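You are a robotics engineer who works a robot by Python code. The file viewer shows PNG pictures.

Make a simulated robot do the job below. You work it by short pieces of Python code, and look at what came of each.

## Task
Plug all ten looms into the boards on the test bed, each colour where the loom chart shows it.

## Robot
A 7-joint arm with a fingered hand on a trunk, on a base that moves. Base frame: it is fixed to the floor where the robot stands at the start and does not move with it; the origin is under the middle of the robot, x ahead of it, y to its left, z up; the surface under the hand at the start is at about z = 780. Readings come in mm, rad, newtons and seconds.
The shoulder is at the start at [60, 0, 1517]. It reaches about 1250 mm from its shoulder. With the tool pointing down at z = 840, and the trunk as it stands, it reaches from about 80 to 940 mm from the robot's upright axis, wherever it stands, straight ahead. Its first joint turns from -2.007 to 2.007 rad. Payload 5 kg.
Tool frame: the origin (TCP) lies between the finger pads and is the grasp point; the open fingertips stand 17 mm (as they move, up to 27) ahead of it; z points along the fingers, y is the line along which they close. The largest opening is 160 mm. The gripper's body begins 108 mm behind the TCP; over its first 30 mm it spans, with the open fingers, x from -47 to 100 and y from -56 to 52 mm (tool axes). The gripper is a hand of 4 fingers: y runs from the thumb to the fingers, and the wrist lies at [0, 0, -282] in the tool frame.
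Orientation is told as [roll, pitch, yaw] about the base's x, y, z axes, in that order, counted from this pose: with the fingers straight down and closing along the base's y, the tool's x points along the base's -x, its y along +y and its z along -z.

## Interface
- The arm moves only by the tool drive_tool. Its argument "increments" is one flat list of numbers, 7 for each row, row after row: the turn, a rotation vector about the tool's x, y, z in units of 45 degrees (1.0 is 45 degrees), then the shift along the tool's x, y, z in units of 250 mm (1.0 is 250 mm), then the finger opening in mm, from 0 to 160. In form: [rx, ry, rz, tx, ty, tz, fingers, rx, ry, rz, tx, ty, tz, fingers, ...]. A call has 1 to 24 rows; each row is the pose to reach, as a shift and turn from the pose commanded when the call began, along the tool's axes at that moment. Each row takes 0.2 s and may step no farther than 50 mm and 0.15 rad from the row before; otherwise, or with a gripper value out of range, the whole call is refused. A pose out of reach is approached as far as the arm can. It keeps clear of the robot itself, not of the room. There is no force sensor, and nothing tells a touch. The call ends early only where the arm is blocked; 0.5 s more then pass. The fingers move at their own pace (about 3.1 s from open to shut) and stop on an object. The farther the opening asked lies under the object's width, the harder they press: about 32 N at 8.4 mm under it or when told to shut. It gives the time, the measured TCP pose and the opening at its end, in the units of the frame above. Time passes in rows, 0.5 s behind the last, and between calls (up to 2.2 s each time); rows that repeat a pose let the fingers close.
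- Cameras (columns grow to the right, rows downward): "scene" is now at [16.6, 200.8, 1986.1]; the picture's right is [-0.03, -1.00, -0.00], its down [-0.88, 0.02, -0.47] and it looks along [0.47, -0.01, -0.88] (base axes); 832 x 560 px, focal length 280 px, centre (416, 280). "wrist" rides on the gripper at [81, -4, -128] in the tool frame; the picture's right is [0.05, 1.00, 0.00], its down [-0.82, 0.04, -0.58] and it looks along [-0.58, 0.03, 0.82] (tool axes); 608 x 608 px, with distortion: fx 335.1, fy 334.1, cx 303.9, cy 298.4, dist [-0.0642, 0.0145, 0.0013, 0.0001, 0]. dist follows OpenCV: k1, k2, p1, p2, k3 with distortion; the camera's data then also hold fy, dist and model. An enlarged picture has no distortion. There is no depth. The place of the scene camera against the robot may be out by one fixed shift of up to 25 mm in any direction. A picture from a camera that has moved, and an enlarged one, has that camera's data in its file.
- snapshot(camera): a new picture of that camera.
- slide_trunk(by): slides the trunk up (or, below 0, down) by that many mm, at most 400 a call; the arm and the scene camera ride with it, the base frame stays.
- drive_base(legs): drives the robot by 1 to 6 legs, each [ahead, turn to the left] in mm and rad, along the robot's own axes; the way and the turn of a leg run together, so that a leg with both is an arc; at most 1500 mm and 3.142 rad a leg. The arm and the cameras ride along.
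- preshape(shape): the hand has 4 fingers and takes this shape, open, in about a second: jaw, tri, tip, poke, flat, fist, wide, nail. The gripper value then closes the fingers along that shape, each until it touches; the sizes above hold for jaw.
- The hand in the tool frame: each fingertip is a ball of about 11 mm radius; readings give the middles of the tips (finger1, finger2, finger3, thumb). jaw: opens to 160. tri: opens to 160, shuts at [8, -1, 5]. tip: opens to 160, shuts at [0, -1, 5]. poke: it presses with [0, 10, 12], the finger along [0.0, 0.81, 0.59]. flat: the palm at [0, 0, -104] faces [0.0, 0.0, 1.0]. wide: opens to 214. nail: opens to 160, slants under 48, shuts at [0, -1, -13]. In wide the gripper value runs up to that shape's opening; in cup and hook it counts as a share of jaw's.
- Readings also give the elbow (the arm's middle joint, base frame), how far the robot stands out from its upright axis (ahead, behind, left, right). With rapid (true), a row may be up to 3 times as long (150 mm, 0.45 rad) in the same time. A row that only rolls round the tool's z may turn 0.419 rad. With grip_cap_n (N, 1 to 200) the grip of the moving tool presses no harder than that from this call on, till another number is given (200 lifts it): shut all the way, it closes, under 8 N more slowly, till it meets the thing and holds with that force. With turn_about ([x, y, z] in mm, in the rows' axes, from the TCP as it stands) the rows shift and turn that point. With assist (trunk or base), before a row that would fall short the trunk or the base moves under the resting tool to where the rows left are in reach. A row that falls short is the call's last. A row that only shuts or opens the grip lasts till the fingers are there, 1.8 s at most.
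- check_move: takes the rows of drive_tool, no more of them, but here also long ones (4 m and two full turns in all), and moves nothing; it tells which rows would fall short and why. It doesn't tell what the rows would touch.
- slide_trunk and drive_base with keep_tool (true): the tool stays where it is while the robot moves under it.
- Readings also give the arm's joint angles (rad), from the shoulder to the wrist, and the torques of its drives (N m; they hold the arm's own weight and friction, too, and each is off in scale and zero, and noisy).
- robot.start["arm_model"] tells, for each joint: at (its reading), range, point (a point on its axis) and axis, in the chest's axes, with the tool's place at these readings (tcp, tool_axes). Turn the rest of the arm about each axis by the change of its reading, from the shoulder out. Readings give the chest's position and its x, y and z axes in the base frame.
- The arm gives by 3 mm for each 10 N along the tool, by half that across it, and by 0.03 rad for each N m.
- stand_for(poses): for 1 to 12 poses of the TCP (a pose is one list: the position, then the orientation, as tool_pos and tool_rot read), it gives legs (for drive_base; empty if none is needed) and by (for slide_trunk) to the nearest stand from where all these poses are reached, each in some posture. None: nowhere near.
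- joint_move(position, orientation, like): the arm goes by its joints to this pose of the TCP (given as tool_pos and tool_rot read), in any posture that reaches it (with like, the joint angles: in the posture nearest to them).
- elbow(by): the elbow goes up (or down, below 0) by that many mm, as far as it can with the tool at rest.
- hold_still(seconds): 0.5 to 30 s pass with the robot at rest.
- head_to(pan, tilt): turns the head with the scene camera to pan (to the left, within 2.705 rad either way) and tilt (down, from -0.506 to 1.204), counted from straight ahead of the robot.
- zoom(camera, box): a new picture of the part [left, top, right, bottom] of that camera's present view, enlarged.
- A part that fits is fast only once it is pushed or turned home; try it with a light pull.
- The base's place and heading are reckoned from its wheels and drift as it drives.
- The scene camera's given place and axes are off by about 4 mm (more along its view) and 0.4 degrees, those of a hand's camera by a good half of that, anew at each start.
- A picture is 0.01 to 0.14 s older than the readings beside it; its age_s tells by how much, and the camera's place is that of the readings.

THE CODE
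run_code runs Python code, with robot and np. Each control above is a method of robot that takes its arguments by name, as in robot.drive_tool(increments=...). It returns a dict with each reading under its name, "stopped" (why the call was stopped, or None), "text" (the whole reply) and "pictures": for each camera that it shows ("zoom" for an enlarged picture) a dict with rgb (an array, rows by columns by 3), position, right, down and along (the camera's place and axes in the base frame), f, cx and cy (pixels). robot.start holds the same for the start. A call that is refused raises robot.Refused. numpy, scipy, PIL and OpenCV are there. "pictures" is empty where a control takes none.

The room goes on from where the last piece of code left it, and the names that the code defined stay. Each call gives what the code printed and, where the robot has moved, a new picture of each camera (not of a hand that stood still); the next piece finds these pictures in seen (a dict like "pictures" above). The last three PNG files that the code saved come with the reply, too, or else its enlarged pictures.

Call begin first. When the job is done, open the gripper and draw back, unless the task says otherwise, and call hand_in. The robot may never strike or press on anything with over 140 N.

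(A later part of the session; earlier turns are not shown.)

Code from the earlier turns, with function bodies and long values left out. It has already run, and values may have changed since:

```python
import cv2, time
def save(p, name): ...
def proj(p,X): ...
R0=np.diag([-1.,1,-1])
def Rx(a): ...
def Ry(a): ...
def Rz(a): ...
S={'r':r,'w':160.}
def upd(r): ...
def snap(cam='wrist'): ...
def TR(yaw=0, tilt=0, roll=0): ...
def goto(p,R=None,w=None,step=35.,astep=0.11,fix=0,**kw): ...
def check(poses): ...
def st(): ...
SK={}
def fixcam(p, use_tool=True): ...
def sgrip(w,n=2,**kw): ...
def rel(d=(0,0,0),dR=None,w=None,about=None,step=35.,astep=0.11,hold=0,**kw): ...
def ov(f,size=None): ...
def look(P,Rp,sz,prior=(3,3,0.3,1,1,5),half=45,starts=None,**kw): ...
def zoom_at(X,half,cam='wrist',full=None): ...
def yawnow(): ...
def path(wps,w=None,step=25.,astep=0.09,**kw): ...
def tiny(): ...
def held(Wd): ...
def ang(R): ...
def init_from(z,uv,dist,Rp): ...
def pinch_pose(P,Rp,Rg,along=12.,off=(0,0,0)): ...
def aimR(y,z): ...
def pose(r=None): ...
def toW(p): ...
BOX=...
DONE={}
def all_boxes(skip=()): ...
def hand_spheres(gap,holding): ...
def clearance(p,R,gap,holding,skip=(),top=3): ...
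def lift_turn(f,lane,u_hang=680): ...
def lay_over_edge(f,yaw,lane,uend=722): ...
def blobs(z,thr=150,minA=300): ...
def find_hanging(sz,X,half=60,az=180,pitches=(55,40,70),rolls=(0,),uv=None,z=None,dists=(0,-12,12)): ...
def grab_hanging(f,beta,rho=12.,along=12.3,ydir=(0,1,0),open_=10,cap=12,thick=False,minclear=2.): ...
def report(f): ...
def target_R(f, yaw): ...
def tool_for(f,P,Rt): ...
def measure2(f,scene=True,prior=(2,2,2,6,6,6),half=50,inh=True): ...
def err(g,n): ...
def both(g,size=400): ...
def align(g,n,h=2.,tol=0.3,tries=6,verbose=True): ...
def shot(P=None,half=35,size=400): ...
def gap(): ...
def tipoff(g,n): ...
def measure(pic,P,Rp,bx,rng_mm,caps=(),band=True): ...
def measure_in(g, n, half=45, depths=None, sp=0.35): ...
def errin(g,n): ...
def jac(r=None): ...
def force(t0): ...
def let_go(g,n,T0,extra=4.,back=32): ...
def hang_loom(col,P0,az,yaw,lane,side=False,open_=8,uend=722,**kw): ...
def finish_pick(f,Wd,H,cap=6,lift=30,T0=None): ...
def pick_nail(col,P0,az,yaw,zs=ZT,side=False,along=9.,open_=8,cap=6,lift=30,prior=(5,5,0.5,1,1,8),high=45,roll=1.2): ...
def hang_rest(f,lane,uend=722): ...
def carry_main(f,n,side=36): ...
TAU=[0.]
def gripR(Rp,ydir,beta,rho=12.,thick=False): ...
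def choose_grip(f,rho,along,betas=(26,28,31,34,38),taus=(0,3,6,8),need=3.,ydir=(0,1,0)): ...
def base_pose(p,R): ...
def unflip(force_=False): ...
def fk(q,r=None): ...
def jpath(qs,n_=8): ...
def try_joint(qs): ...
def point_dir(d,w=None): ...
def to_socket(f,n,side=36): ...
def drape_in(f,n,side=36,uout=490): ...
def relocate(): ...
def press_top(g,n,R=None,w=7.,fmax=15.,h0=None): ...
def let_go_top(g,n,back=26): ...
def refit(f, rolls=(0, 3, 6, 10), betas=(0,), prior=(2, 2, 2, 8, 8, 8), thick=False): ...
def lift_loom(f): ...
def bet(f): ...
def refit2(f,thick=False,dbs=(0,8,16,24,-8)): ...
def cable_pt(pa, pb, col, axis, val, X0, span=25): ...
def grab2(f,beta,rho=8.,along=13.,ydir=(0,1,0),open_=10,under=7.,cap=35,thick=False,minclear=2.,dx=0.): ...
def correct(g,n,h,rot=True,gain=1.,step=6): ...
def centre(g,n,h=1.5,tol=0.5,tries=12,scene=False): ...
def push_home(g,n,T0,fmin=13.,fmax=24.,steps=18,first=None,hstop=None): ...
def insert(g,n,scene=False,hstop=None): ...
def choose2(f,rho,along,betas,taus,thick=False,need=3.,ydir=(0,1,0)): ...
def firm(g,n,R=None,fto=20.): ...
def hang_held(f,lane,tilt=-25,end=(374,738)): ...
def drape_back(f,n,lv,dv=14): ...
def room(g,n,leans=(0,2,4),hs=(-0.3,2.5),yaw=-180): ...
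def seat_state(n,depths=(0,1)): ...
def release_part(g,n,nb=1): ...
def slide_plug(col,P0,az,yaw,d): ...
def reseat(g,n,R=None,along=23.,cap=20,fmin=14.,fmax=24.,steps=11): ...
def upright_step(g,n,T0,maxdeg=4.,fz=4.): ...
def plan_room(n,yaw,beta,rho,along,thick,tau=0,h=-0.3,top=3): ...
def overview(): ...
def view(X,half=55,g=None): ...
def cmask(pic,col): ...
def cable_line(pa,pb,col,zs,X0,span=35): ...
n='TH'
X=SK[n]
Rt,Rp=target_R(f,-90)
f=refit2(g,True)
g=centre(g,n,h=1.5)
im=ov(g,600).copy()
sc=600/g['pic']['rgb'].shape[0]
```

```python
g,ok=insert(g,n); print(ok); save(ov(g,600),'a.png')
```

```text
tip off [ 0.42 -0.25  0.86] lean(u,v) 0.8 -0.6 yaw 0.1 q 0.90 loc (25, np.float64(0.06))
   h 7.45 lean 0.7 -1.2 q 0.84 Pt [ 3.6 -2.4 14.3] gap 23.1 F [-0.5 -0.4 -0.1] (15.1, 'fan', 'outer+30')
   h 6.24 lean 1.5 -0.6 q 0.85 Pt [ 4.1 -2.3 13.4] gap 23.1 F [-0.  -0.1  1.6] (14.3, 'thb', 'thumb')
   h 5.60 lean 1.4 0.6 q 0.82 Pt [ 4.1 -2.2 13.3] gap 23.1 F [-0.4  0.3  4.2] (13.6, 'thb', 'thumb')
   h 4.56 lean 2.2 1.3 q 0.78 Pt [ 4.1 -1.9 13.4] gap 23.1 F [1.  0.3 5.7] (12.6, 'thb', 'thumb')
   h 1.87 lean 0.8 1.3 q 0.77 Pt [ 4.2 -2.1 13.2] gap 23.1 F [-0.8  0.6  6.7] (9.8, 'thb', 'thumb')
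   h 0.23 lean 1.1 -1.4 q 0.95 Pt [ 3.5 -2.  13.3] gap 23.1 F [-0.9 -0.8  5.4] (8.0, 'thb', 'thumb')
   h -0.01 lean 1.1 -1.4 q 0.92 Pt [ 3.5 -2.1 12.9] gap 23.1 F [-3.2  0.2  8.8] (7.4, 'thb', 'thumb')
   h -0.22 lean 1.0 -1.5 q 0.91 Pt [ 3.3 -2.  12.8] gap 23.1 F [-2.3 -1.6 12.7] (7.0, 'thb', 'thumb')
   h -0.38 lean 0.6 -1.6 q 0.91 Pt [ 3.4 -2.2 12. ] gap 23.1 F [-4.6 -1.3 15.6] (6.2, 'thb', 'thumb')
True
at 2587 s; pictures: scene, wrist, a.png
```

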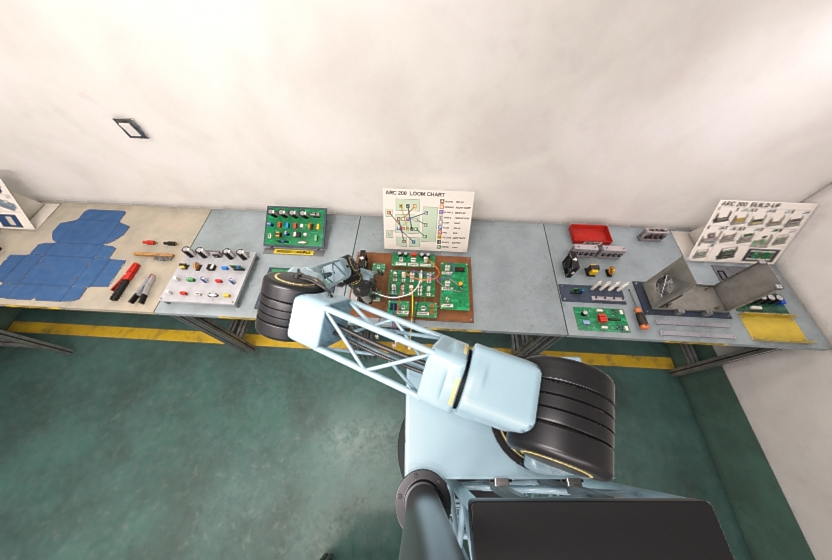

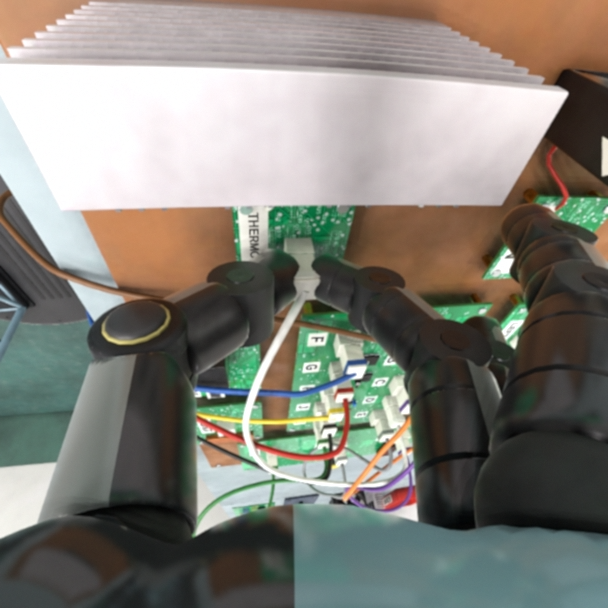

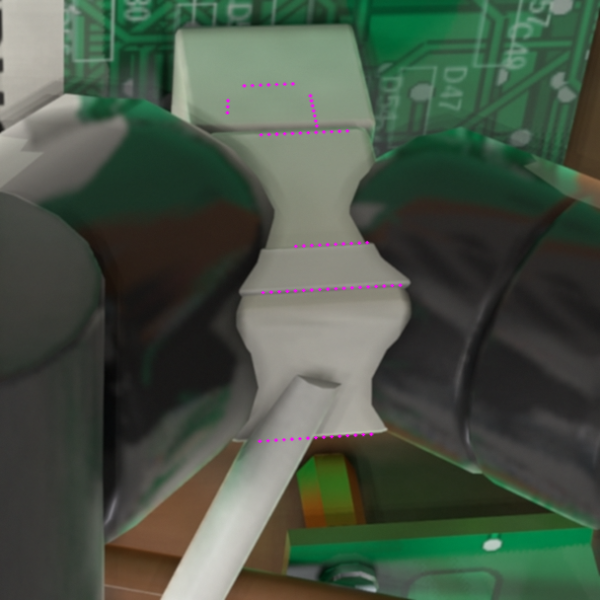

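```python
p,R=g['tp'],g['tR']; PINm=np.array([0,-1,4.5])
for db in (0,5,10):
    R2=R@Ry(db); p2=p+R@PINm-R2@PINm
    print(db,R2[:,2].round(2),clearance(p2+[0,0,2.5],R2,40,False,skip=('sTH','pTH'),top=3))
full=fixcam(snap()); im=full['rgb'].copy(); lo,hi=BOX['fan']
for u_ in (lo[0],hi[0]):
    for v_ in (lo[1],hi[1]):
        for z_ in (lo[2],hi[2]):
            c=proj(full,np.array([u_,v_,z_],float))[0]; cv2.circle(im,(int(c[0]),int(c[1])),3,(0,255,255),-1)
save(im,'a.png')
```

```text
0 [ 0.16 -0.25 -0.96] [(2.2, 'fan', 'outer+30'), (7.4, 'thb', 'thumb'), (19.2, 'bed', 'thumb')]
5 [ 0.16 -0.16 -0.97] [(5.0, 'fan', 'outer+30'), (7.4, 'thb', 'thumb'), (19.2, 'bed', 'thumb')]
10 [ 0.16 -0.08 -0.98] [(7.4, 'thb', 'thumb'), (8.1, 'fan', 'outer+30'), (19.2, 'bed', 'thumb')]
at 2587 s; pictures: a.png
```

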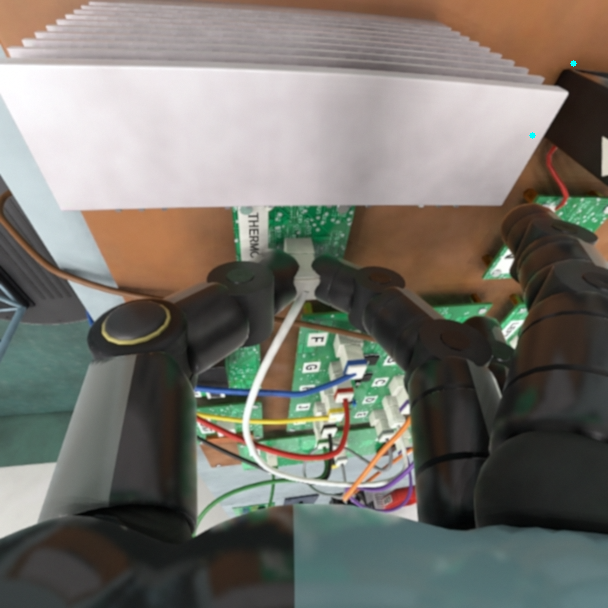

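```python
def unload(T0):
    for k in range(4):
        F=force(T0)
        if F[2]<6.5: break
        rel([0.15*F[0],0.15*F[1],min(4,0.28*(F[2]-3))],step=4)
    return force(T0)
T0=g['T0']; print(unload(T0).round(1))
R=pose()[1]; rel([0,0,0],R@Ry(6)@R.T,about=PINm,step=3,astep=0.03); print(force(T0).round(1))
g=measure_in(g,n,depths=[0]); print(g['h'],np.degrees(g['R'][:2,2]).round(1),clearance(g['tp'],g['tR'],40,False,skip=('sTH','pTH'),top=1))
sgrip(16,5); print(gap(),S['r']['fingertips'])
g=measure_in(g,n,depths=[0,1]); ft=np.array(S['r']['fingertips']); yb=(g['Pt']-g['Rt'][:,2]*11)[1]-0.5*(ft[1,1]+ft[3,1])-1.0; print('off',yb)
rel(pose()[1][:,1]*np.clip(yb,-2,2)+[0,0,1.5],step=3); rel([0,0,34],step=8)
g=seat_state(n); DONE[n]=g['h']; save(ov(g,500),'a.png')
```

```text
[-3.3 -1.3  4.8]
[ 0.2 -2.1  6.7]
-0.48255418639234904 [0.8 1.5] [(5.7, 'thb', 'thumb')]
40.2 [[30.3, 125.1, -14.5], [-0.2, 19.0, 5.3], [-29.1, 124.3, -15.3], [-0.7, -21.2, 3.7]]
off -0.23800241170823733
   TH h -0.37 lean 0.4 -1.0 q 0.83
at 2594 s; pictures: scene, wrist, a.png
```

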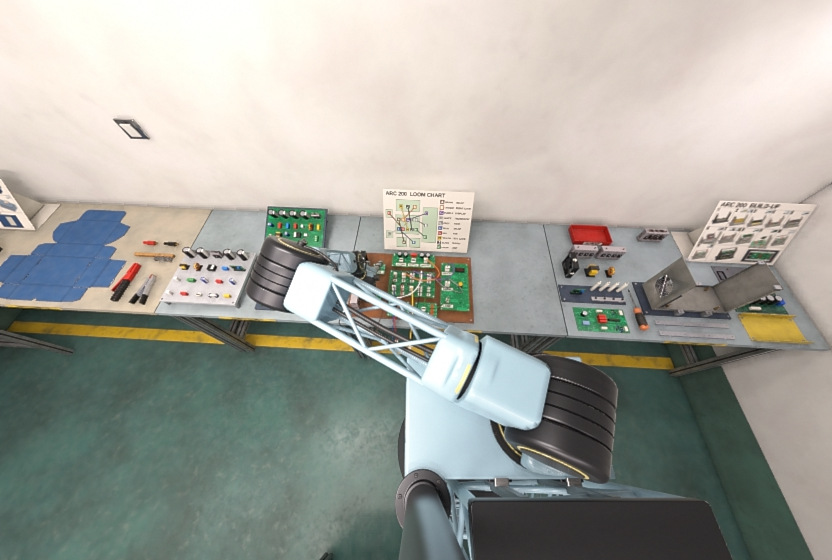

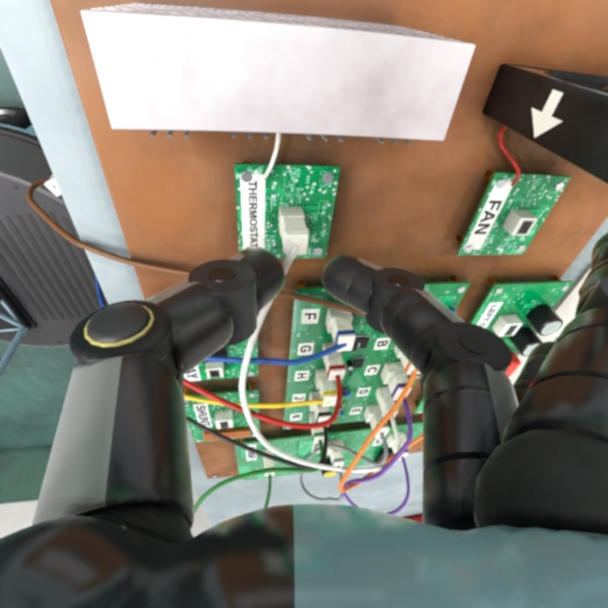

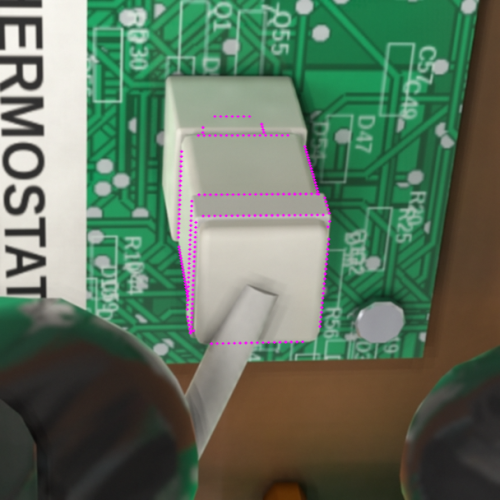

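```python
rel([0,-5,90],step=20); goto([470,600,1000],TR(-45,-5),step=25); goto([370,500,950],TR(0,-10),w=34,step=25); upd(robot.elbow(by=300))
goto([350,478,840],TR(0,-12),step=25); goto([345,478,750],TR(0,-15),step=20)
z=zoom_at(np.array([403,480,635.]),60); save(z,'b.png'); bl=blobs(z); print([(b[0].round(0),b[1]) for b in bl]); st()
```

```text
[(array([336., 306.]), array([  261,   114,   160,   376, 27387], dtype=int32))]
t 2603.7 p [344.3 477.1 750.5] z [ 0.261  0.001 -0.965] y [0.004 1.    0.002] w 32.3 q [-0.787, 1.56, 0.01, 2.046, 0.335, -0.672, -1.007] trunk 145.0
at 2604 s; pictures: scene, wrist, b.png
```

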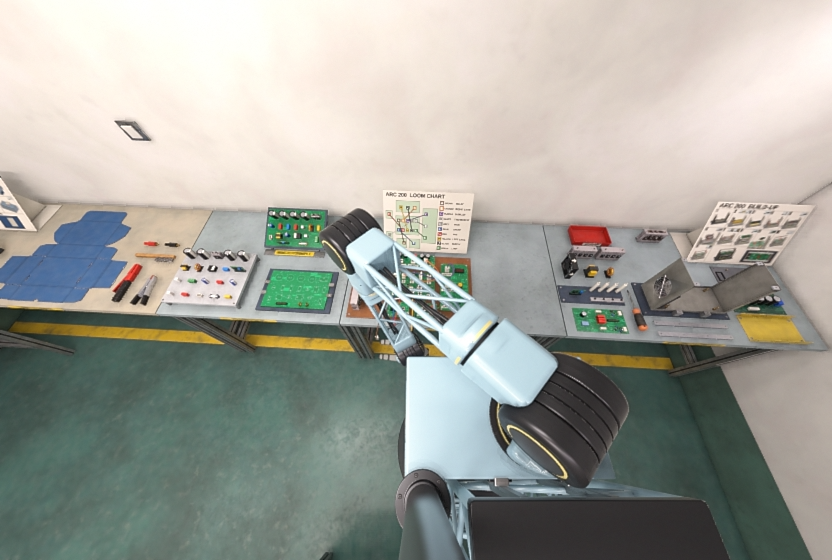

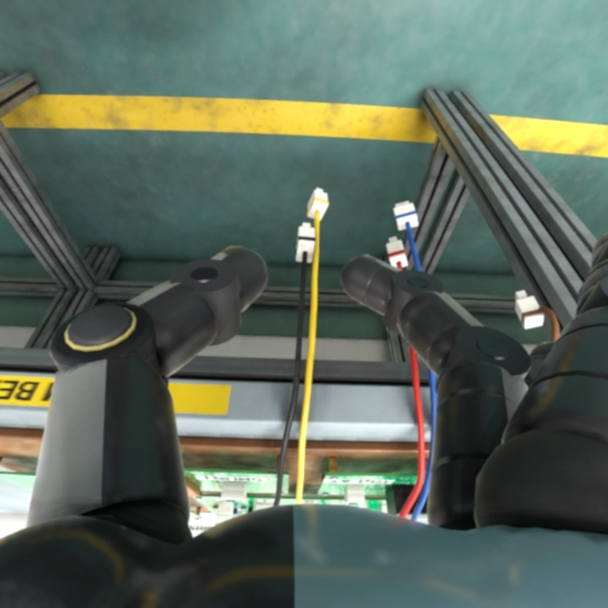

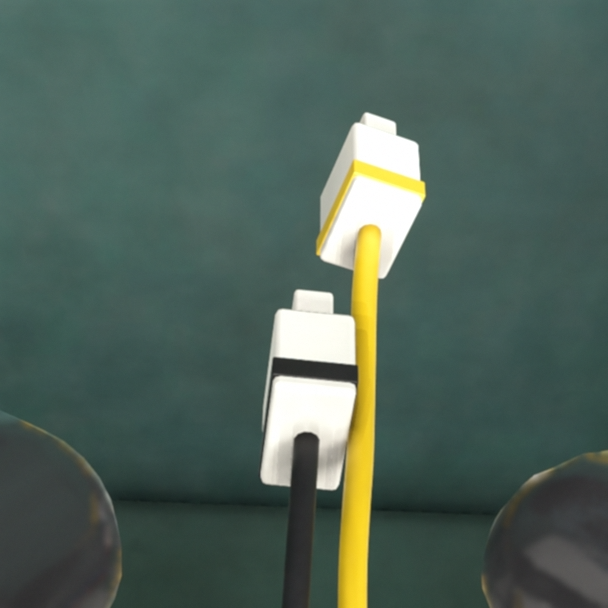

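```python
fy=find_hanging('m',[400,484,605.],z=z,uv=(372,200),pitches=(88,80),rolls=(-68,68),dists=(0,-12,12))
fk=find_hanging('l',[405,476,645.],z=z,uv=(312,390),pitches=(88,80),rolls=(-85,85),dists=(0,-12,12))
save(np.hstack([ov(fy,500),ov(fk,500)]),'a.png')
def vertR(phi): return Rz(phi)@R0@Rz(90)   # nose down, thickness along the y of TR(phi)
def yaw_room(P,Wd,beta=20,rho=7,along=13,yaws=range(-75,91,15)):
    out=[]
    for y in yaws:
        Rg=Rz(y)@R0@Rx(-rho)@Ry(-beta); p=pinch_pose(np.array(P,float),R0,Rg,along)
        out.append((y,int(clearance(p,Rg,Wd+30,False,top=1)[0][0]),int(clearance(p,Rg,Wd+17,True,top=1)[0][0])))
    return out
for nm,h in (('yellow',fy),('black',fk)):
    for beta in (15,25):
        for d in (0,20,35):
            print(nm,beta,d,yaw_room(h['P']+[-d,0,0],16,beta))
```

```text
hanging [396.2 489.8 604.3] nose [-0.  0. -1.] pitch 89.7 az 141.4 | wid [-0.95  0.3   0.  ] 0.94
 hanging [400.8 480.1 649.6] nose [-0.01 -0.   -1.  ] pitch 89.3 az -165.9 | wid [ 1.   -0.06 -0.01] 0.87
yellow 15 0 [(-75, -10, 1), (-60, -8, 3), (-45, -2, 8), (-30, 7, 16), (-15, 20, 20), (0, 15, 15), (15, 12, 12), (30, 9, 9), (45, -1, -1), (60, -12, -12), (75, -21, -21), (90, -25, -25)]
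yellow 15 20 [(-75, 0, 16), (-60, 4, 18), (-45, 11, 24), (-30, 23, 34), (-15, 40, 40), (0, 35, 35), (15, 32, 32), (30, 28, 28), (45, 17, 17), (60, 7, 7), (75, -1, -1), (90, -5, -5)]
yellow 15 35 [(-75, 10, 28), (-60, 14, 31), (-45, 22, 37), (-30, 35, 47), (-15, 53, 55), (0, 50, 50), (15, 47, 47), (30, 43, 43), (45, 32, 32), (60, 22, 22), (75, 13, 13), (90, 9, 9)]
yellow 25 0 [(-75, -9, 3), (-60, -4, 7), (-45, 3, 14), (-30, 14, 24), (-15, 30, 37), (0, 40, 40), (15, 35, 35), (30, 29, 29), (45, 15, 15), (60, 1, 1), (75, -13, -13), (90, -25, -25)]
yellow 25 20 [(-75, 2, 18), (-60, 7, 22), (-45, 15, 30), (-30, 28, 41), (-15, 46, 55), (0, 60, 60), (15, 55, 55), (30, 48, 48), (45, 33, 33), (60, 21, 21), (75, 6, 6), (90, -5, -5)]
yellow 25 35 [(-75, 11, 30), (-60, 16, 34), (-45, 25, 42), (-30, 39, 53), (-15, 58, 67), (0, 75, 75), (15, 70, 70), (30, 62, 62), (45, 48, 48), (60, 35, 35), (75, 21, 21), (90, 9, 9)]
black 15 0 [(-75, -33, -23), (-60, -33, -22), (-45, -29, -17), (-30, -19, -8), (-15, -2, 6), (0, 18, 18), (15, 15, 15), (30, 3, 3), (45, -6, -6), (60, -10, -10), (75, -16, -16), (90, -25, -25)]
black 15 20 [(-75, -28, -10), (-60, -25, -9), (-45, -18, -2), (-30, -6, 9), (-15, 16, 24), (0, 35, 35), (15, 32, 32), (30, 22, 22), (45, 11, 11), (60, 2, 2), (75, -2, -2), (90, -6, -6)]
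black 15 35 [(-75, -22, 0), (-60, -18, 3), (-45, -10, 10), (-30, 5, 22), (-15, 30, 38), (0, 49, 49), (15, 46, 46), (30, 37, 37), (45, 26, 26), (60, 17, 17), (75, 11, 11), (90, 8, 8)]
black 25 0 [(-75, -33, -23), (-60, -33, -20), (-45, -27, -14), (-30, -17, -5), (-15, 0, 10), (0, 30, 30), (15, 35, 35), (30, 22, 22), (45, 7, 7), (60, -5, -5), (75, -13, -13), (90, -25, -25)]
black 25 20 [(-75, -27, -11), (-60, -24, -8), (-45, -17, 0), (-30, -5, 11), (-15, 20, 27), (0, 48, 48), (15, 54, 54), (30, 41, 41), (45, 27, 27), (60, 13, 13), (75, 2, 2), (90, -6, -6)]
black 25 35 [(-75, -21, 0), (-60, -17, 3), (-45, -10, 11), (-30, 8, 23), (-15, 35, 40), (0, 61, 62), (15, 68, 68), (30, 56, 56), (45, 42, 42), (60, 28, 28), (75, 17, 17), (90, 8, 8)]
at 2604 s; pictures: a.png
```

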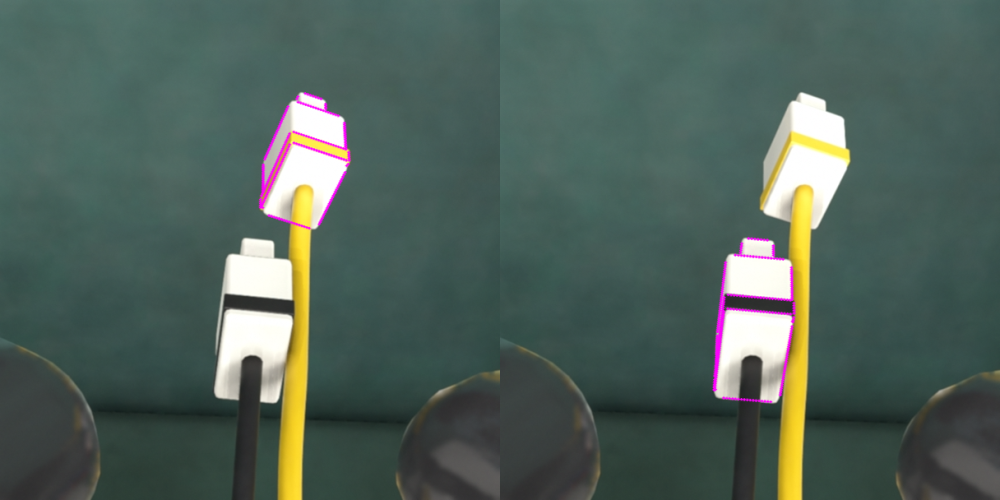

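```python
TAU[0]=0
Rg=gripR(fy['R'],(0,1,0),20,7,True); p=pinch_pose(fy['P'],fy['R'],Rg,12); print(clearance(p,Rg,44,False,top=1),check([(p-Rg[:,2]*45,Rg),(p,Rg)])[:150])
def turn_poses(P,phi0,phi1,beta=20,d=22,dv=10,lean=8,along=12,N=6):
    out=[]
    for k in range(1,N+1):
        s=k/N; s2=min(1,2.5*s); L=Ry(-lean*s2); Rp=L@Rz(phi0+(phi1-phi0)*s)@R0; Rg=Rp@Rx(-7)@Ry(-beta)
        out.append((pinch_pose(np.array(P,float)+[-d*s2,dv*s2,2*s2],Rp,Rg,along),Rg))
    return out
tp_=turn_poses(fy['P'],-17,92)
print([clearance(p_,R_,42,False,top=1)[0] for p_,R_ in tp_]); print(check([(p,Rg)]+tp_)[:400])
tiny()
```

```text
[(24.3, 'beam', 'outer-30')] every row is in reach
fingertips at the last pose, as now bent (base frame): [[500.0, 541.0, 640.0], [488.0, 440.0, 619.0], [550.0, 513.0, 660.0], [46
[(45.5, 'bench', 'box'), (58.9, 'bench', 'box'), (51.9, 'bench', 'palm'), (37.1, 'bench', 'palm'), (25.8, 'bench', 'palm'), (16.3, 'bench', 'palm')]
every row is in reach
fingertips at the last pose, as now bent (base frame): [[323.0, 410.0, 624.0], [425.0, 432.0, 616.0], [330.0, 466.0, 645.0], [480.0, 425.0, 618.0]]
at 2604 s; pictures: scene, wrist, t.png
```

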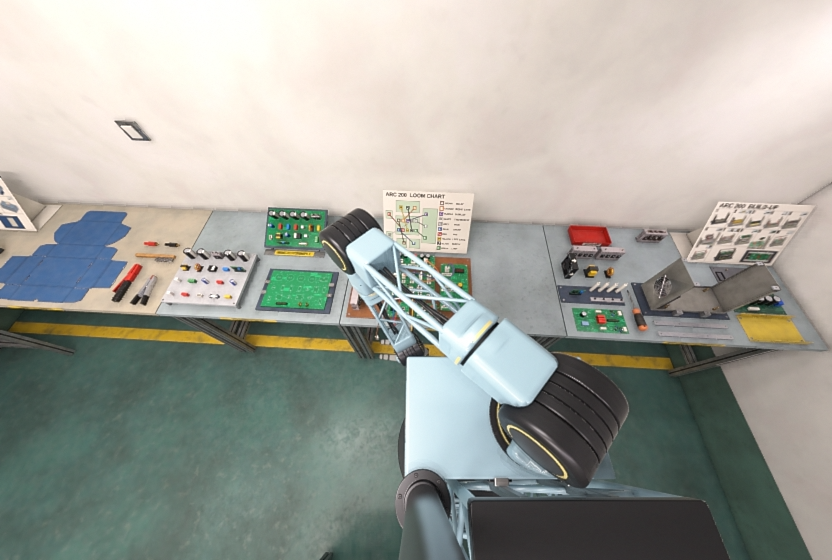

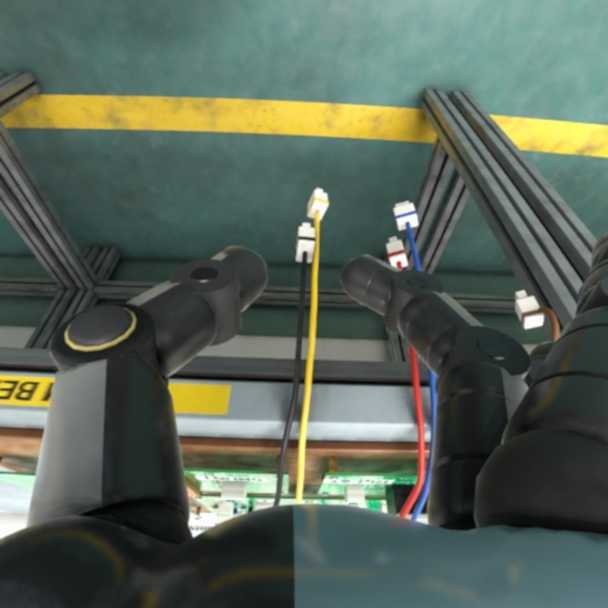

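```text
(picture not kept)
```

```python
f=look(fy['P'],fy['R'],'m',prior=(4,4,4,6,6,6)); Py=f['P'].copy()
f=grab2(f,24,rho=7,along=12,open_=9,under=6,cap=16,thick=True)
tp_=turn_poses(Py,-17,92,beta=24,d=18,dv=10)
path(tp_,step=10,astep=0.08); held(12); f=refit2(f,True); report(f); print(ang(f['R']),f['P'].round(1))
save(ov(f,400),'a.png'); st()
```

```text
clear [(27.3, 'beam', 'outer-30'), (40.9, 'bench', 'box')]
 before Pt [ 4.48 -3.33 14.35] nose_t [ 0.396 -0.106  0.912] wid_t [ 0.916 -0.019 -0.4  ] q 0.90
 in hand Pt [ 4.12 -2.37 14.75] nose_t [ 0.409 -0.085  0.908] wid_t [ 0.912  0.02  -0.409] q 0.96 | finger in plug [-15.    0.2 -11.2] thumb [ 15.2   0.4 -10.3]
 beta 24.2 gap 30.1 [[30.2, 96.4, 4.0], [0.0, 13.5, 6.0], [-29.7, 94.4, 3.7], [0.3, -16.6, 3.7]]
Traceback (most recent call last):
  File "code287", line 4, in <module>
    path(tp_,step=10,astep=0.08); held(12); f=refit2(f,True); report(f); print(ang(f['R']),f['P'].round(1))
    ~~~~^^^^^^^^^^^^^^^^^^^^^^^^
  File "code33", line 10, in path
    return send(rows,p0,Rr,**kw)
  File "code35", line 9, in send
    if np.linalg.norm(p-ch[-1][0])>S.get('tol',14): raise RuntimeError('fell short: at %s for %s; %s'%(p.round(0),ch[-1][0].round(0),r['text'][:200]))
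                                                    ^^^^^^^^^^^^^^^^^^^^^^^^^^^^^^^^^^^^^^^^^^^^^^^^^^^^^^^^^^^^^^^^^^^^^^^^^^^^^^^^^^^^^^^^^^^^^^^^^^
RuntimeError: fell short: at [390. 494. 619.] for [375. 498. 622.]; time: 2617.9
tool_pos: [469.0, 419.1, 619.3]
tool_rot: [0.135, -0.447, -0.335]
grip_width: 7.8
shape: tip
fingertips: [[30.3, 93.7, 3.6], [0.0, 13.5, 6.0], [-29.7, 94.4, 3.7], [0.2, -17.4, 4.2]]
joint
at 2618 s; pictures: scene, wrist, 5082_zoom.png, 5085_zoom.png, 5089_zoom.png
```

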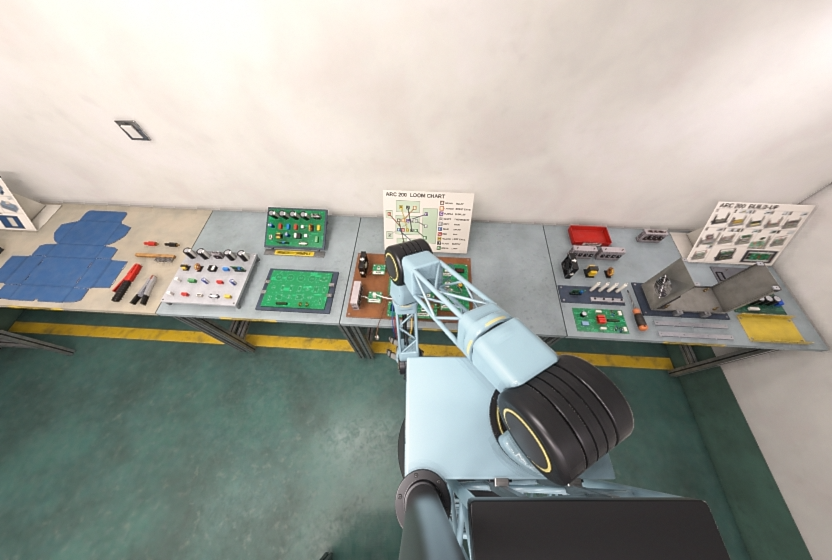

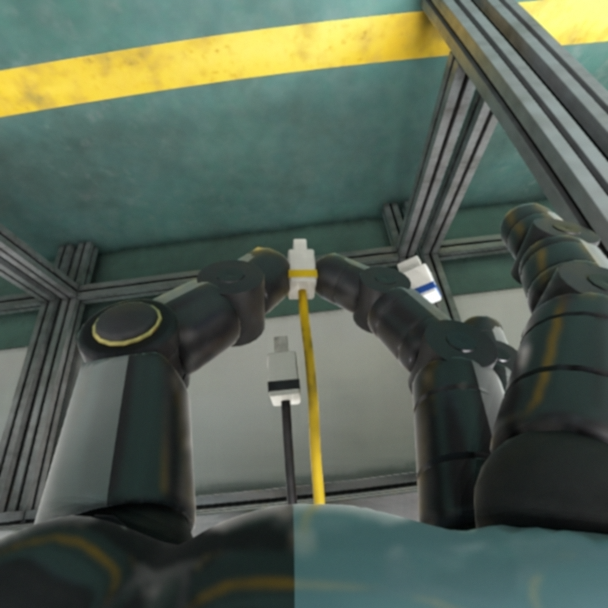

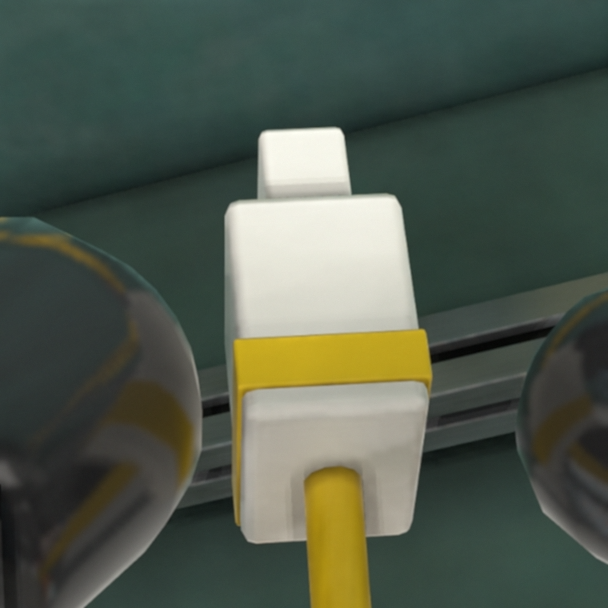

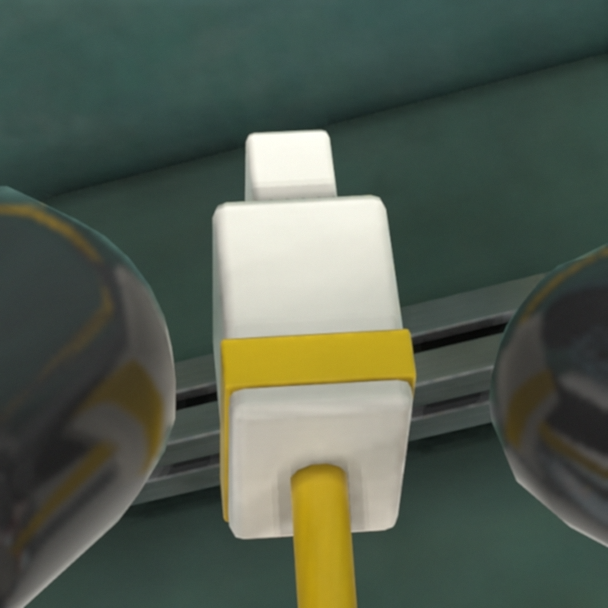

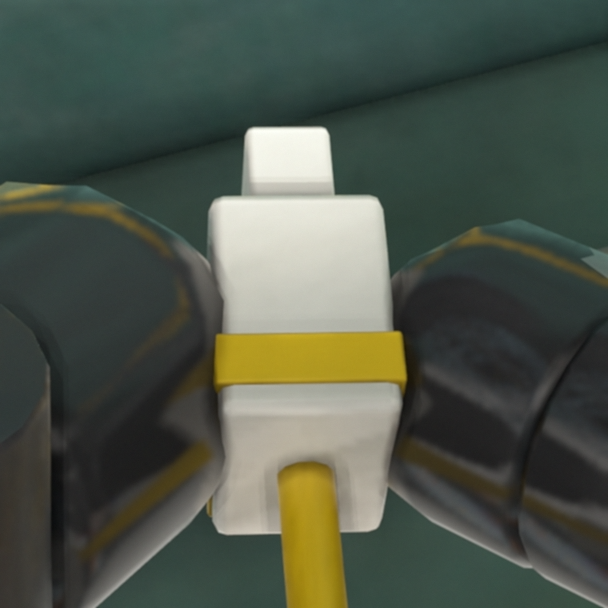

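```python
print(S['r']['text'])
print(check(tp_)); tiny()
```

```text
time: 2617.9
tool_pos: [469.0, 419.1, 619.3]
tool_rot: [0.135, -0.447, -0.335]
grip_width: 7.8
shape: tip
fingertips: [[30.3, 93.7, 3.6], [0.0, 13.5, 6.0], [-29.7, 94.4, 3.7], [0.2, -17.4, 4.2]]
joint angles: [-0.51, 1.878, 0.195, 1.696, 0.417, -0.941, -1.297]
joint torques: [1.48, -40.0, 2.72, 4.39, 0.29, -1.17, 0.02]
elbow: [516.1, 398.5, 1301.0]
out of reach, approached as far as the arm can: row 4 (row 4: the arm would meet the robot's body; short by 2.0 mm and 0.07 rad)
joints allow a turn about the tool's z of: [0.175, 0.0]
trunk travel left (down, up): [-845.0, 145.0]
robot x, y, heading: [34.9, 215.4, -0.106]
stands out: [554.0, 310.0, 360.0, 350.0]
chest position: [34.8, 216.6, 1491.3]
chest axes: [[0.9944, -0.1061, 0.0], [0.1061, 0.9944, -0.0004], [0.0, 0.0004, 1.0]]
head pan, tilt: [-0.002, 1.049]
would fall short: row 1, 2, 3, 4, 5, 6 (row 1: the arm would meet the robot's body; short by 5.0 mm and 0.14 rad; another posture of the arm reaches the last pose; with assist the robot looks for a place from which the rows are in reach)
fingertips at the last pose, as now bent (base frame): [[358.0, 412.0, 605.0], [442.0, 430.0, 617.0], [364.0, 467.0, 629.0], [472.0, 425.0, 619.0]]
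at 2619 s; pictures: scene, wrist, t.png
```

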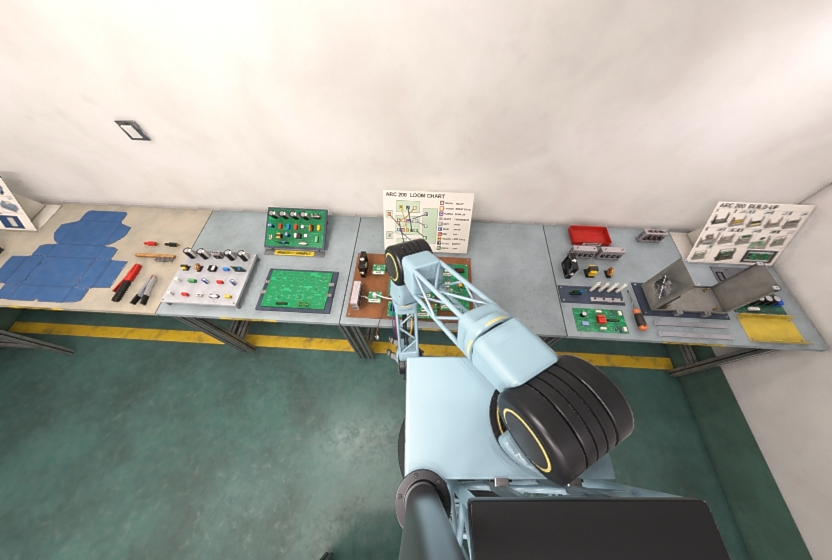

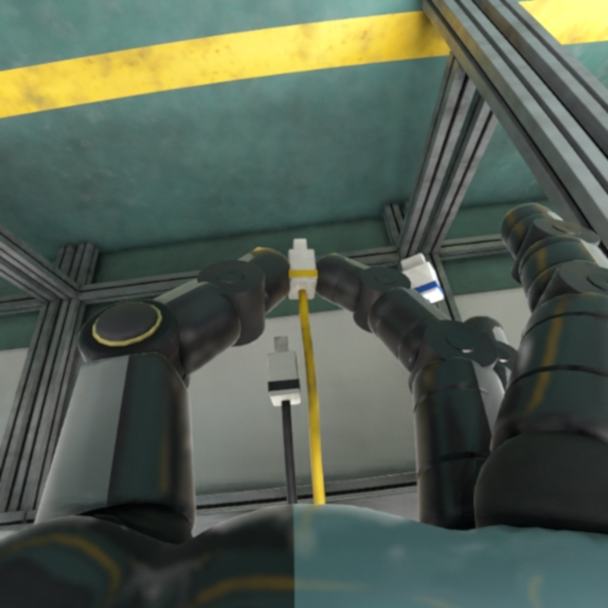

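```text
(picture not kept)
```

```python
def turn_poses(P,phi0,phi1,beta=20,d=18,dv=10,lean=8,along=12,N=8):
    out=[]
    for k in range(1,N+1):
        s=k/N; s2=min(1,2.5*s); phi=phi0+(phi1-phi0)*s; L=Ry(-np.interp(phi,[20,55,90],[-(beta-14),-1,lean])); Rp=L@Rz(phi)@R0; Rg=Rp@Rx(-7)@Ry(-beta)
        out.append((pinch_pose(np.array(P,float)+[-d*s2,dv*s2,2*s2],Rp,Rg,along),Rg))
    return out
tp_=turn_poses(Py,-12,92,beta=24,d=18,dv=10)
print([clearance(p_,R_,42,False,top=1)[0][:2] for p_,R_ in tp_]); c_=check(tp_); print(c_[:300])
if c_.startswith('every'):
    path(tp_,step=10,astep=0.08); held(12); f=refit2(f,True); report(f); print(ang(f['R']),f['P'].round(1))
save(ov(f,400),'a.png'); st()
```

```text
[(16.3, 'bench'), (18.4, 'bench'), (25.1, 'bench'), (24.2, 'bench'), (19.9, 'bench'), (16.5, 'bench'), (14.6, 'bench'), (12.3, 'bench')]
every row is in reach
fingertips at the last pose, as now bent (base frame): [[358.0, 412.0, 605.0], [442.0, 430.0, 617.0], [364.0, 467.0, 629.0], [472.0, 425.0, 619.0]]
 in hand Pt [ 3.61 -2.33 15.49] nose_t [ 0.392 -0.07   0.917] wid_t [ 0.92   0.028 -0.391] q 0.99 | finger in plug [-15.    0.9 -11.4] thumb [ 15.9   0.8 -11. ]
nose [ 0.09  0.01 -1.  ] pitch 84.7 az 9.1 | wid [-0.   -1.   -0.02] [378.4 500.3 606.7]
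t 2625.3 p [376.5 497.3 622.4] z [ 0.009  0.406 -0.914] y [-0.999 -0.025 -0.021] w 7.9 q [-0.649, 1.838, -0.173, 1.677, -0.646, -0.812, -1.838] trunk 145.0
at 2625 s; pictures: scene, wrist, a.png
```

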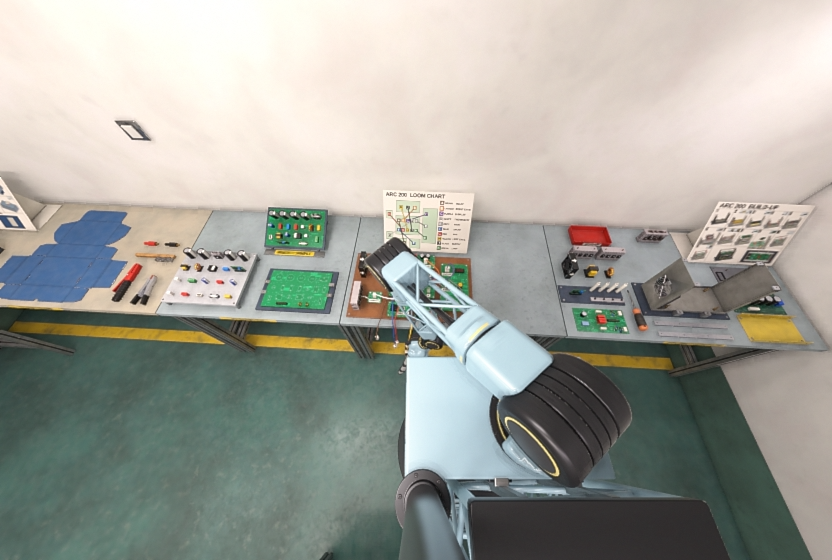

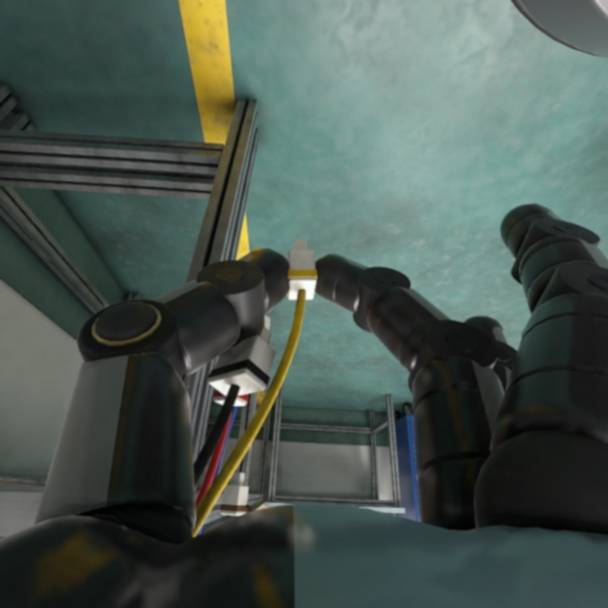

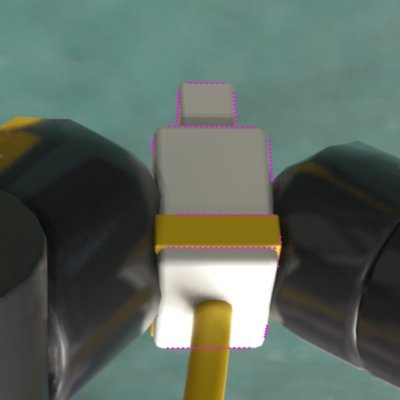

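```python
print(clearance(f['tp'],f['tR'],74,False,top=2))
sgrip(22,4); upd(robot.hold_still(seconds=0.6)); sgrip(50,4); upd(robot.hold_still(seconds=1.0))
z1=zoom_at(Py+[0,5,5],70)
rel([0,-60,10],step=10); rel([-25,0,30],step=12)
goto([350,455,690],TR(45,-10),step=15,astep=0.08,w=34); goto([350,485,720],TR(0,-12),step=15,astep=0.08); upd(robot.hold_still(seconds=1.0))
z=zoom_at(np.array([400,490,630.]),70); save(np.hstack([z1['rgb'],z['rgb']]),'b.png'); st()
```

```text
[(13.0, 'bench', 'palm'), (22.6, 'beam', 'thumb3')]
t 2641.6 p [350.6 486.4 720.2] z [ 0.207 -0.002 -0.978] y [-0.004  1.    -0.003] w 33.1 q [-0.586, 1.611, 0.134, 1.953, 0.44, -0.641, -1.328] trunk 145.0
at 2642 s; pictures: scene, wrist, b.png
```

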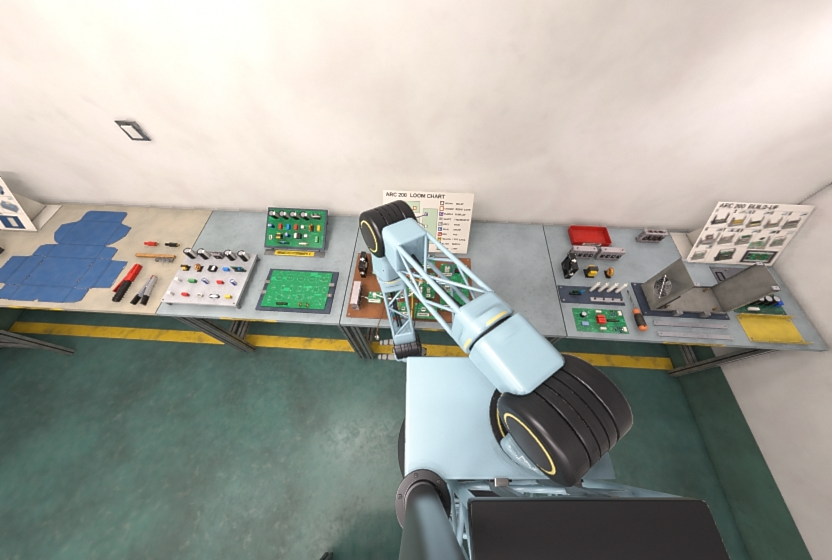

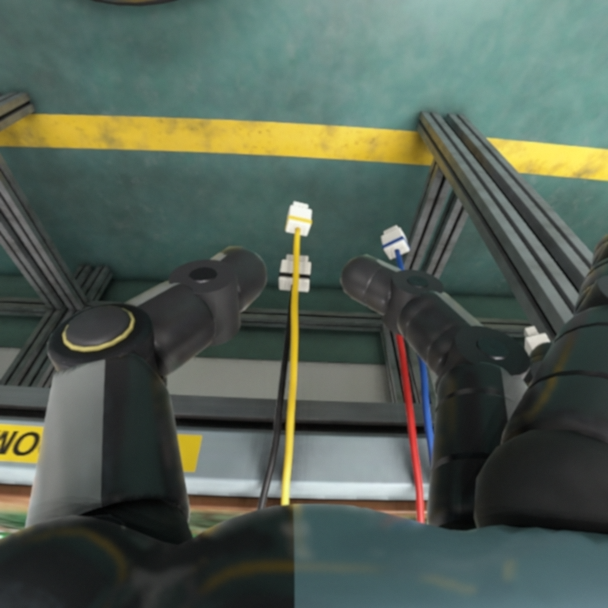

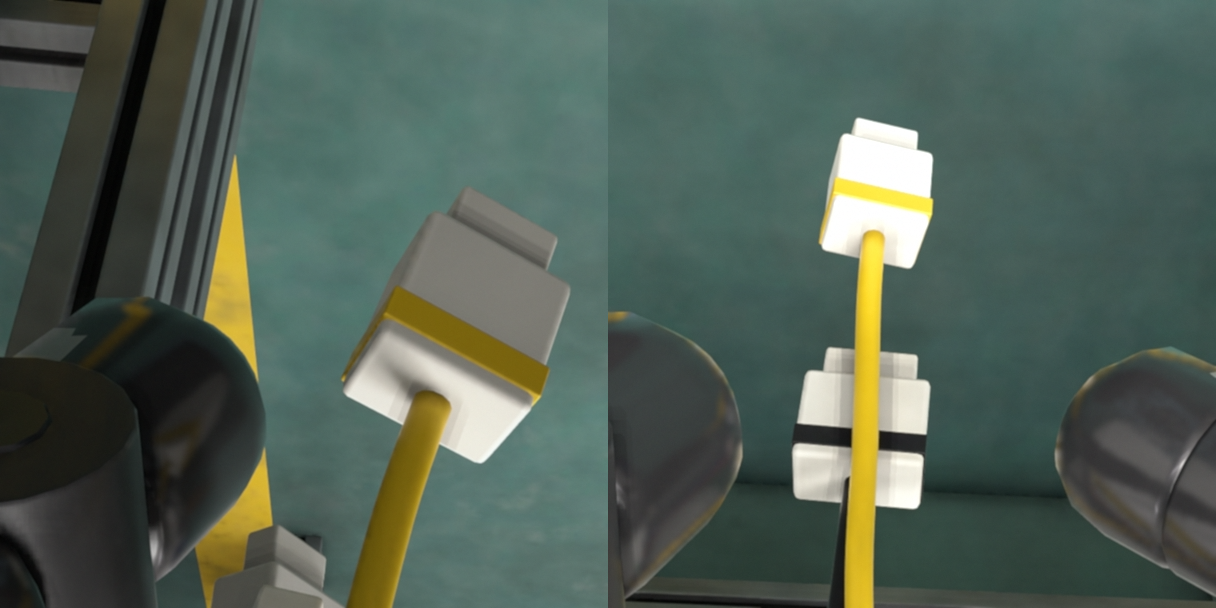

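```python
f=find_hanging('m',[392,486,605.],z=z,uv=(270,200),pitches=(88,80),rolls=(14,-14),dists=(0,-12,12))
for beta in (12,15,18): print(beta,plan_room('LG',-180,beta,6,13,False,top=2)[2:],plan_room('LG',-180,beta,9,14,False,top=2)[2:],plan_room('LG',0,beta,6,13,False,top=2)[2:])
TAU[0]=0; beta=choose2(f,8,13.5,(14,),(0,4),thick=False,need=5.)
f=grab2(f,beta,rho=8,along=13.5,open_=9,under=7,cap=16,thick=False)
room(f,'LG',leans=(0,3),hs=(-0.3,)); room(f,'LG',leans=(0,),hs=(-0.3,),yaw=0)
save(both(f,500),'a.png'); st()
```

```text
hanging [386.1 483.3 606.7] nose [-0.17  0.04 -0.99] pitch 80.1 az 165.0 | wid [0.19 0.98 0.01] 0.89
12 ([(-3.2, 'caps2', 'outer+30'), (5.2, 'caps1', 'thumb')], [(5.1, 'caps1', 'thumb')]) ([(2.9, 'caps2', 'outer+30'), (5.2, 'caps1', 'thumb')], [(5.1, 'caps1', 'thumb')]) ([(5.5, 'caps1', 'thumb'), (11.2, 'sFAN', 'outer+30')], [(5.4, 'caps1', 'thumb')])
15 ([(-4.7, 'caps2', 'outer+30'), (4.9, 'caps1', 'thumb')], [(5.0, 'caps1', 'thumb')]) ([(1.3, 'caps2', 'outer+30'), (4.9, 'caps1', 'thumb')], [(4.9, 'caps1', 'thumb')]) ([(5.6, 'caps1', 'thumb'), (10.2, 'sFAN', 'outer+30')], [(5.5, 'caps1', 'thumb')])
18 ([(-6.2, 'caps2', 'outer+30'), (4.6, 'caps1', 'thumb')], [(4.7, 'caps1', 'thumb')]) ([(-0.2, 'caps2', 'outer+30'), (4.6, 'caps1', 'thumb')], [(4.6, 'caps1', 'thumb')]) ([(5.6, 'caps1', 'thumb'), (9.4, 'sFAN', 'outer+30')], [(5.5, 'caps1', 'thumb')])
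Traceback (most recent call last):
  File "code291", line 3, in <module>
    TAU[0]=0; beta=choose2(f,8,13.5,(14,),(0,4),thick=False,need=5.)
                   ~~~~~~~^^^^^^^^^^^^^^^^^^^^^^^^^^^^^^^^^^^^^^^^^^
  File "code170", line 8, in choose2
    raise RuntimeError('no grip found')
RuntimeError: no grip found
at 2642 s; pictures: none, as the robot has not moved
```

```python
for beta in (12,15,18,21,24):
    for tau in (0,5,10):
        TAU[0]=tau; Rg=gripR(f['R'],(0,1,0),beta,8,False); p=pinch_pose(f['P'],f['R'],Rg,13.5)
        print(beta,tau,Rg[:,2].round(2),clearance(p,Rg,48,False,top=2),clearance(p,Rg,33,True,top=1))
TAU[0]=0; save(ov(f,400),'a.png')
```

```text
12 0 [ 0.07  0.14 -0.99] [(-2.0, 'bench', 'box'), (16.2, 'beam', 'box')] [(-2.0, 'bench', 'box')]
12 5 [ 0.06  0.16 -0.99] [(-3.8, 'bench', 'box'), (14.4, 'beam', 'box')] [(-3.8, 'bench', 'box')]
12 10 [ 0.05  0.18 -0.98] [(-5.5, 'bench', 'box'), (12.7, 'beam', 'box')] [(-5.5, 'bench', 'box')]
15 0 [ 0.12  0.13 -0.98] [(4.7, 'bench', 'box'), (22.9, 'beam', 'outer-30')] [(4.7, 'bench', 'box')]
15 5 [ 0.11  0.15 -0.98] [(3.0, 'bench', 'box'), (21.3, 'beam', 'box')] [(3.0, 'bench', 'box')]
15 10 [ 0.1   0.17 -0.98] [(1.5, 'bench', 'box'), (19.7, 'beam', 'box')] [(1.5, 'bench', 'box')]
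18 0 [ 0.17  0.12 -0.98] [(11.5, 'bench', 'box'), (25.7, 'beam', 'outer-30')] [(11.5, 'bench', 'box')]
18 5 [ 0.16  0.14 -0.98] [(9.9, 'bench', 'box'), (28.4, 'beam', 'box')] [(9.9, 'bench', 'box')]
18 10 [ 0.15  0.17 -0.97] [(8.3, 'bench', 'box'), (26.8, 'beam', 'box')] [(8.3, 'bench', 'box')]
21 0 [ 0.22  0.1  -0.97] [(18.5, 'bench', 'box'), (28.4, 'beam', 'outer-30')] [(18.5, 'bench', 'box')]
21 5 [ 0.21  0.14 -0.97] [(17.0, 'bench', 'box'), (34.7, 'beam', 'outer-30')] [(17.0, 'bench', 'box')]
21 10 [ 0.2   0.17 -0.96] [(15.5, 'bench', 'box'), (34.0, 'beam', 'box')] [(15.5, 'bench', 'box')]
24 0 [ 0.27  0.09 -0.96] [(25.6, 'bench', 'box'), (30.9, 'beam', 'outer-30')] [(25.6, 'bench', 'box')]
24 5 [ 0.26  0.13 -0.96] [(24.2, 'bench', 'box'), (37.3, 'beam', 'outer-30')] [(24.2, 'bench', 'box')]
24 10 [ 0.25  0.16 -0.95] [(22.7, 'bench', 'box'), (41.2, 'beam', 'box')] [(22.7, 'bench', 'box')]
at 2642 s; pictures: a.png
```

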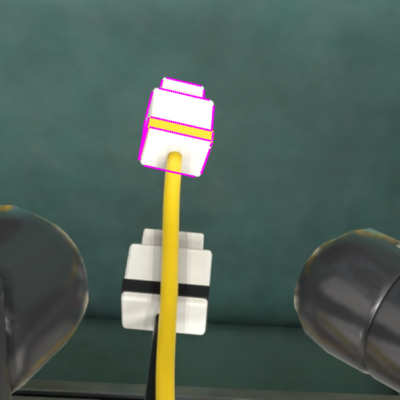

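```python
f=grab2(f,16,rho=10,along=14,open_=9,under=7,cap=35,thick=False)
sgrip(0,3,grip_cap_n=30); f=refit2(f,False); report(f); print(gap(),bet(f))
room(f,'LG',leans=(0,3),hs=(-0.3,)); room(f,'LG',leans=(0,),hs=(-0.3,),yaw=0)
save(both(f,500),'a.png'); st()
```

```text
clear [(7.8, 'bench', 'box'), (22.8, 'beam', 'outer-30')]
 before Pt [ 0.91 -7.07 17.28] nose_t [ 0.279 -0.169  0.945] wid_t [0.112 0.983 0.142] q 0.46
 in hand Pt [-0.07 -1.33 15.29] nose_t [ 0.372 -0.219  0.902] wid_t [0.157 0.973 0.171] q 0.22 | finger in plug [  2.5  14.7 -12.2] thumb [  5.9 -18.9  -6.4]
 beta 22.4 gap 34.2 [[30.6, 123.7, -14.7], [-0.3, 15.4, 4.7], [-30.1, 124.8, -15.6], [0.3, -18.8, 4.2]]
 in hand Pt [-2.62  1.22 13.35] nose_t [ 0.366 -0.246  0.898] wid_t [0.182 0.965 0.191] q 0.62 | finger in plug [ 4.6  6.8 -7.8] thumb [ 6.9 -9.2 -5.5]
16.2 22.2
0 -0.3 [(-8.5, 'chart', 'cam'), (-6.4, 'caps1', 'thumb'), (-1.4, 'caps2', 'outer+30')]
3 -0.3 [(-9.0, 'chart', 'cam'), (-6.8, 'caps1', 'thumb'), (3.5, 'caps2', 'outer+30')]
0 -0.3 [(4.2, 'gate', 'thumb'), (11.5, 'caps1', 'finger'), (15.8, 'sFAN', 'outer+30')]
t 2652.7 p [394.9 480.3 620.8] z [ 0.144  0.149 -0.978] y [0.207 0.962 0.177] w 0.4 q [-0.284, 1.805, 0.197, 1.702, 0.171, -0.559, -1.222] trunk 145.0
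at 2655 s; pictures: scene, wrist, a.png
```

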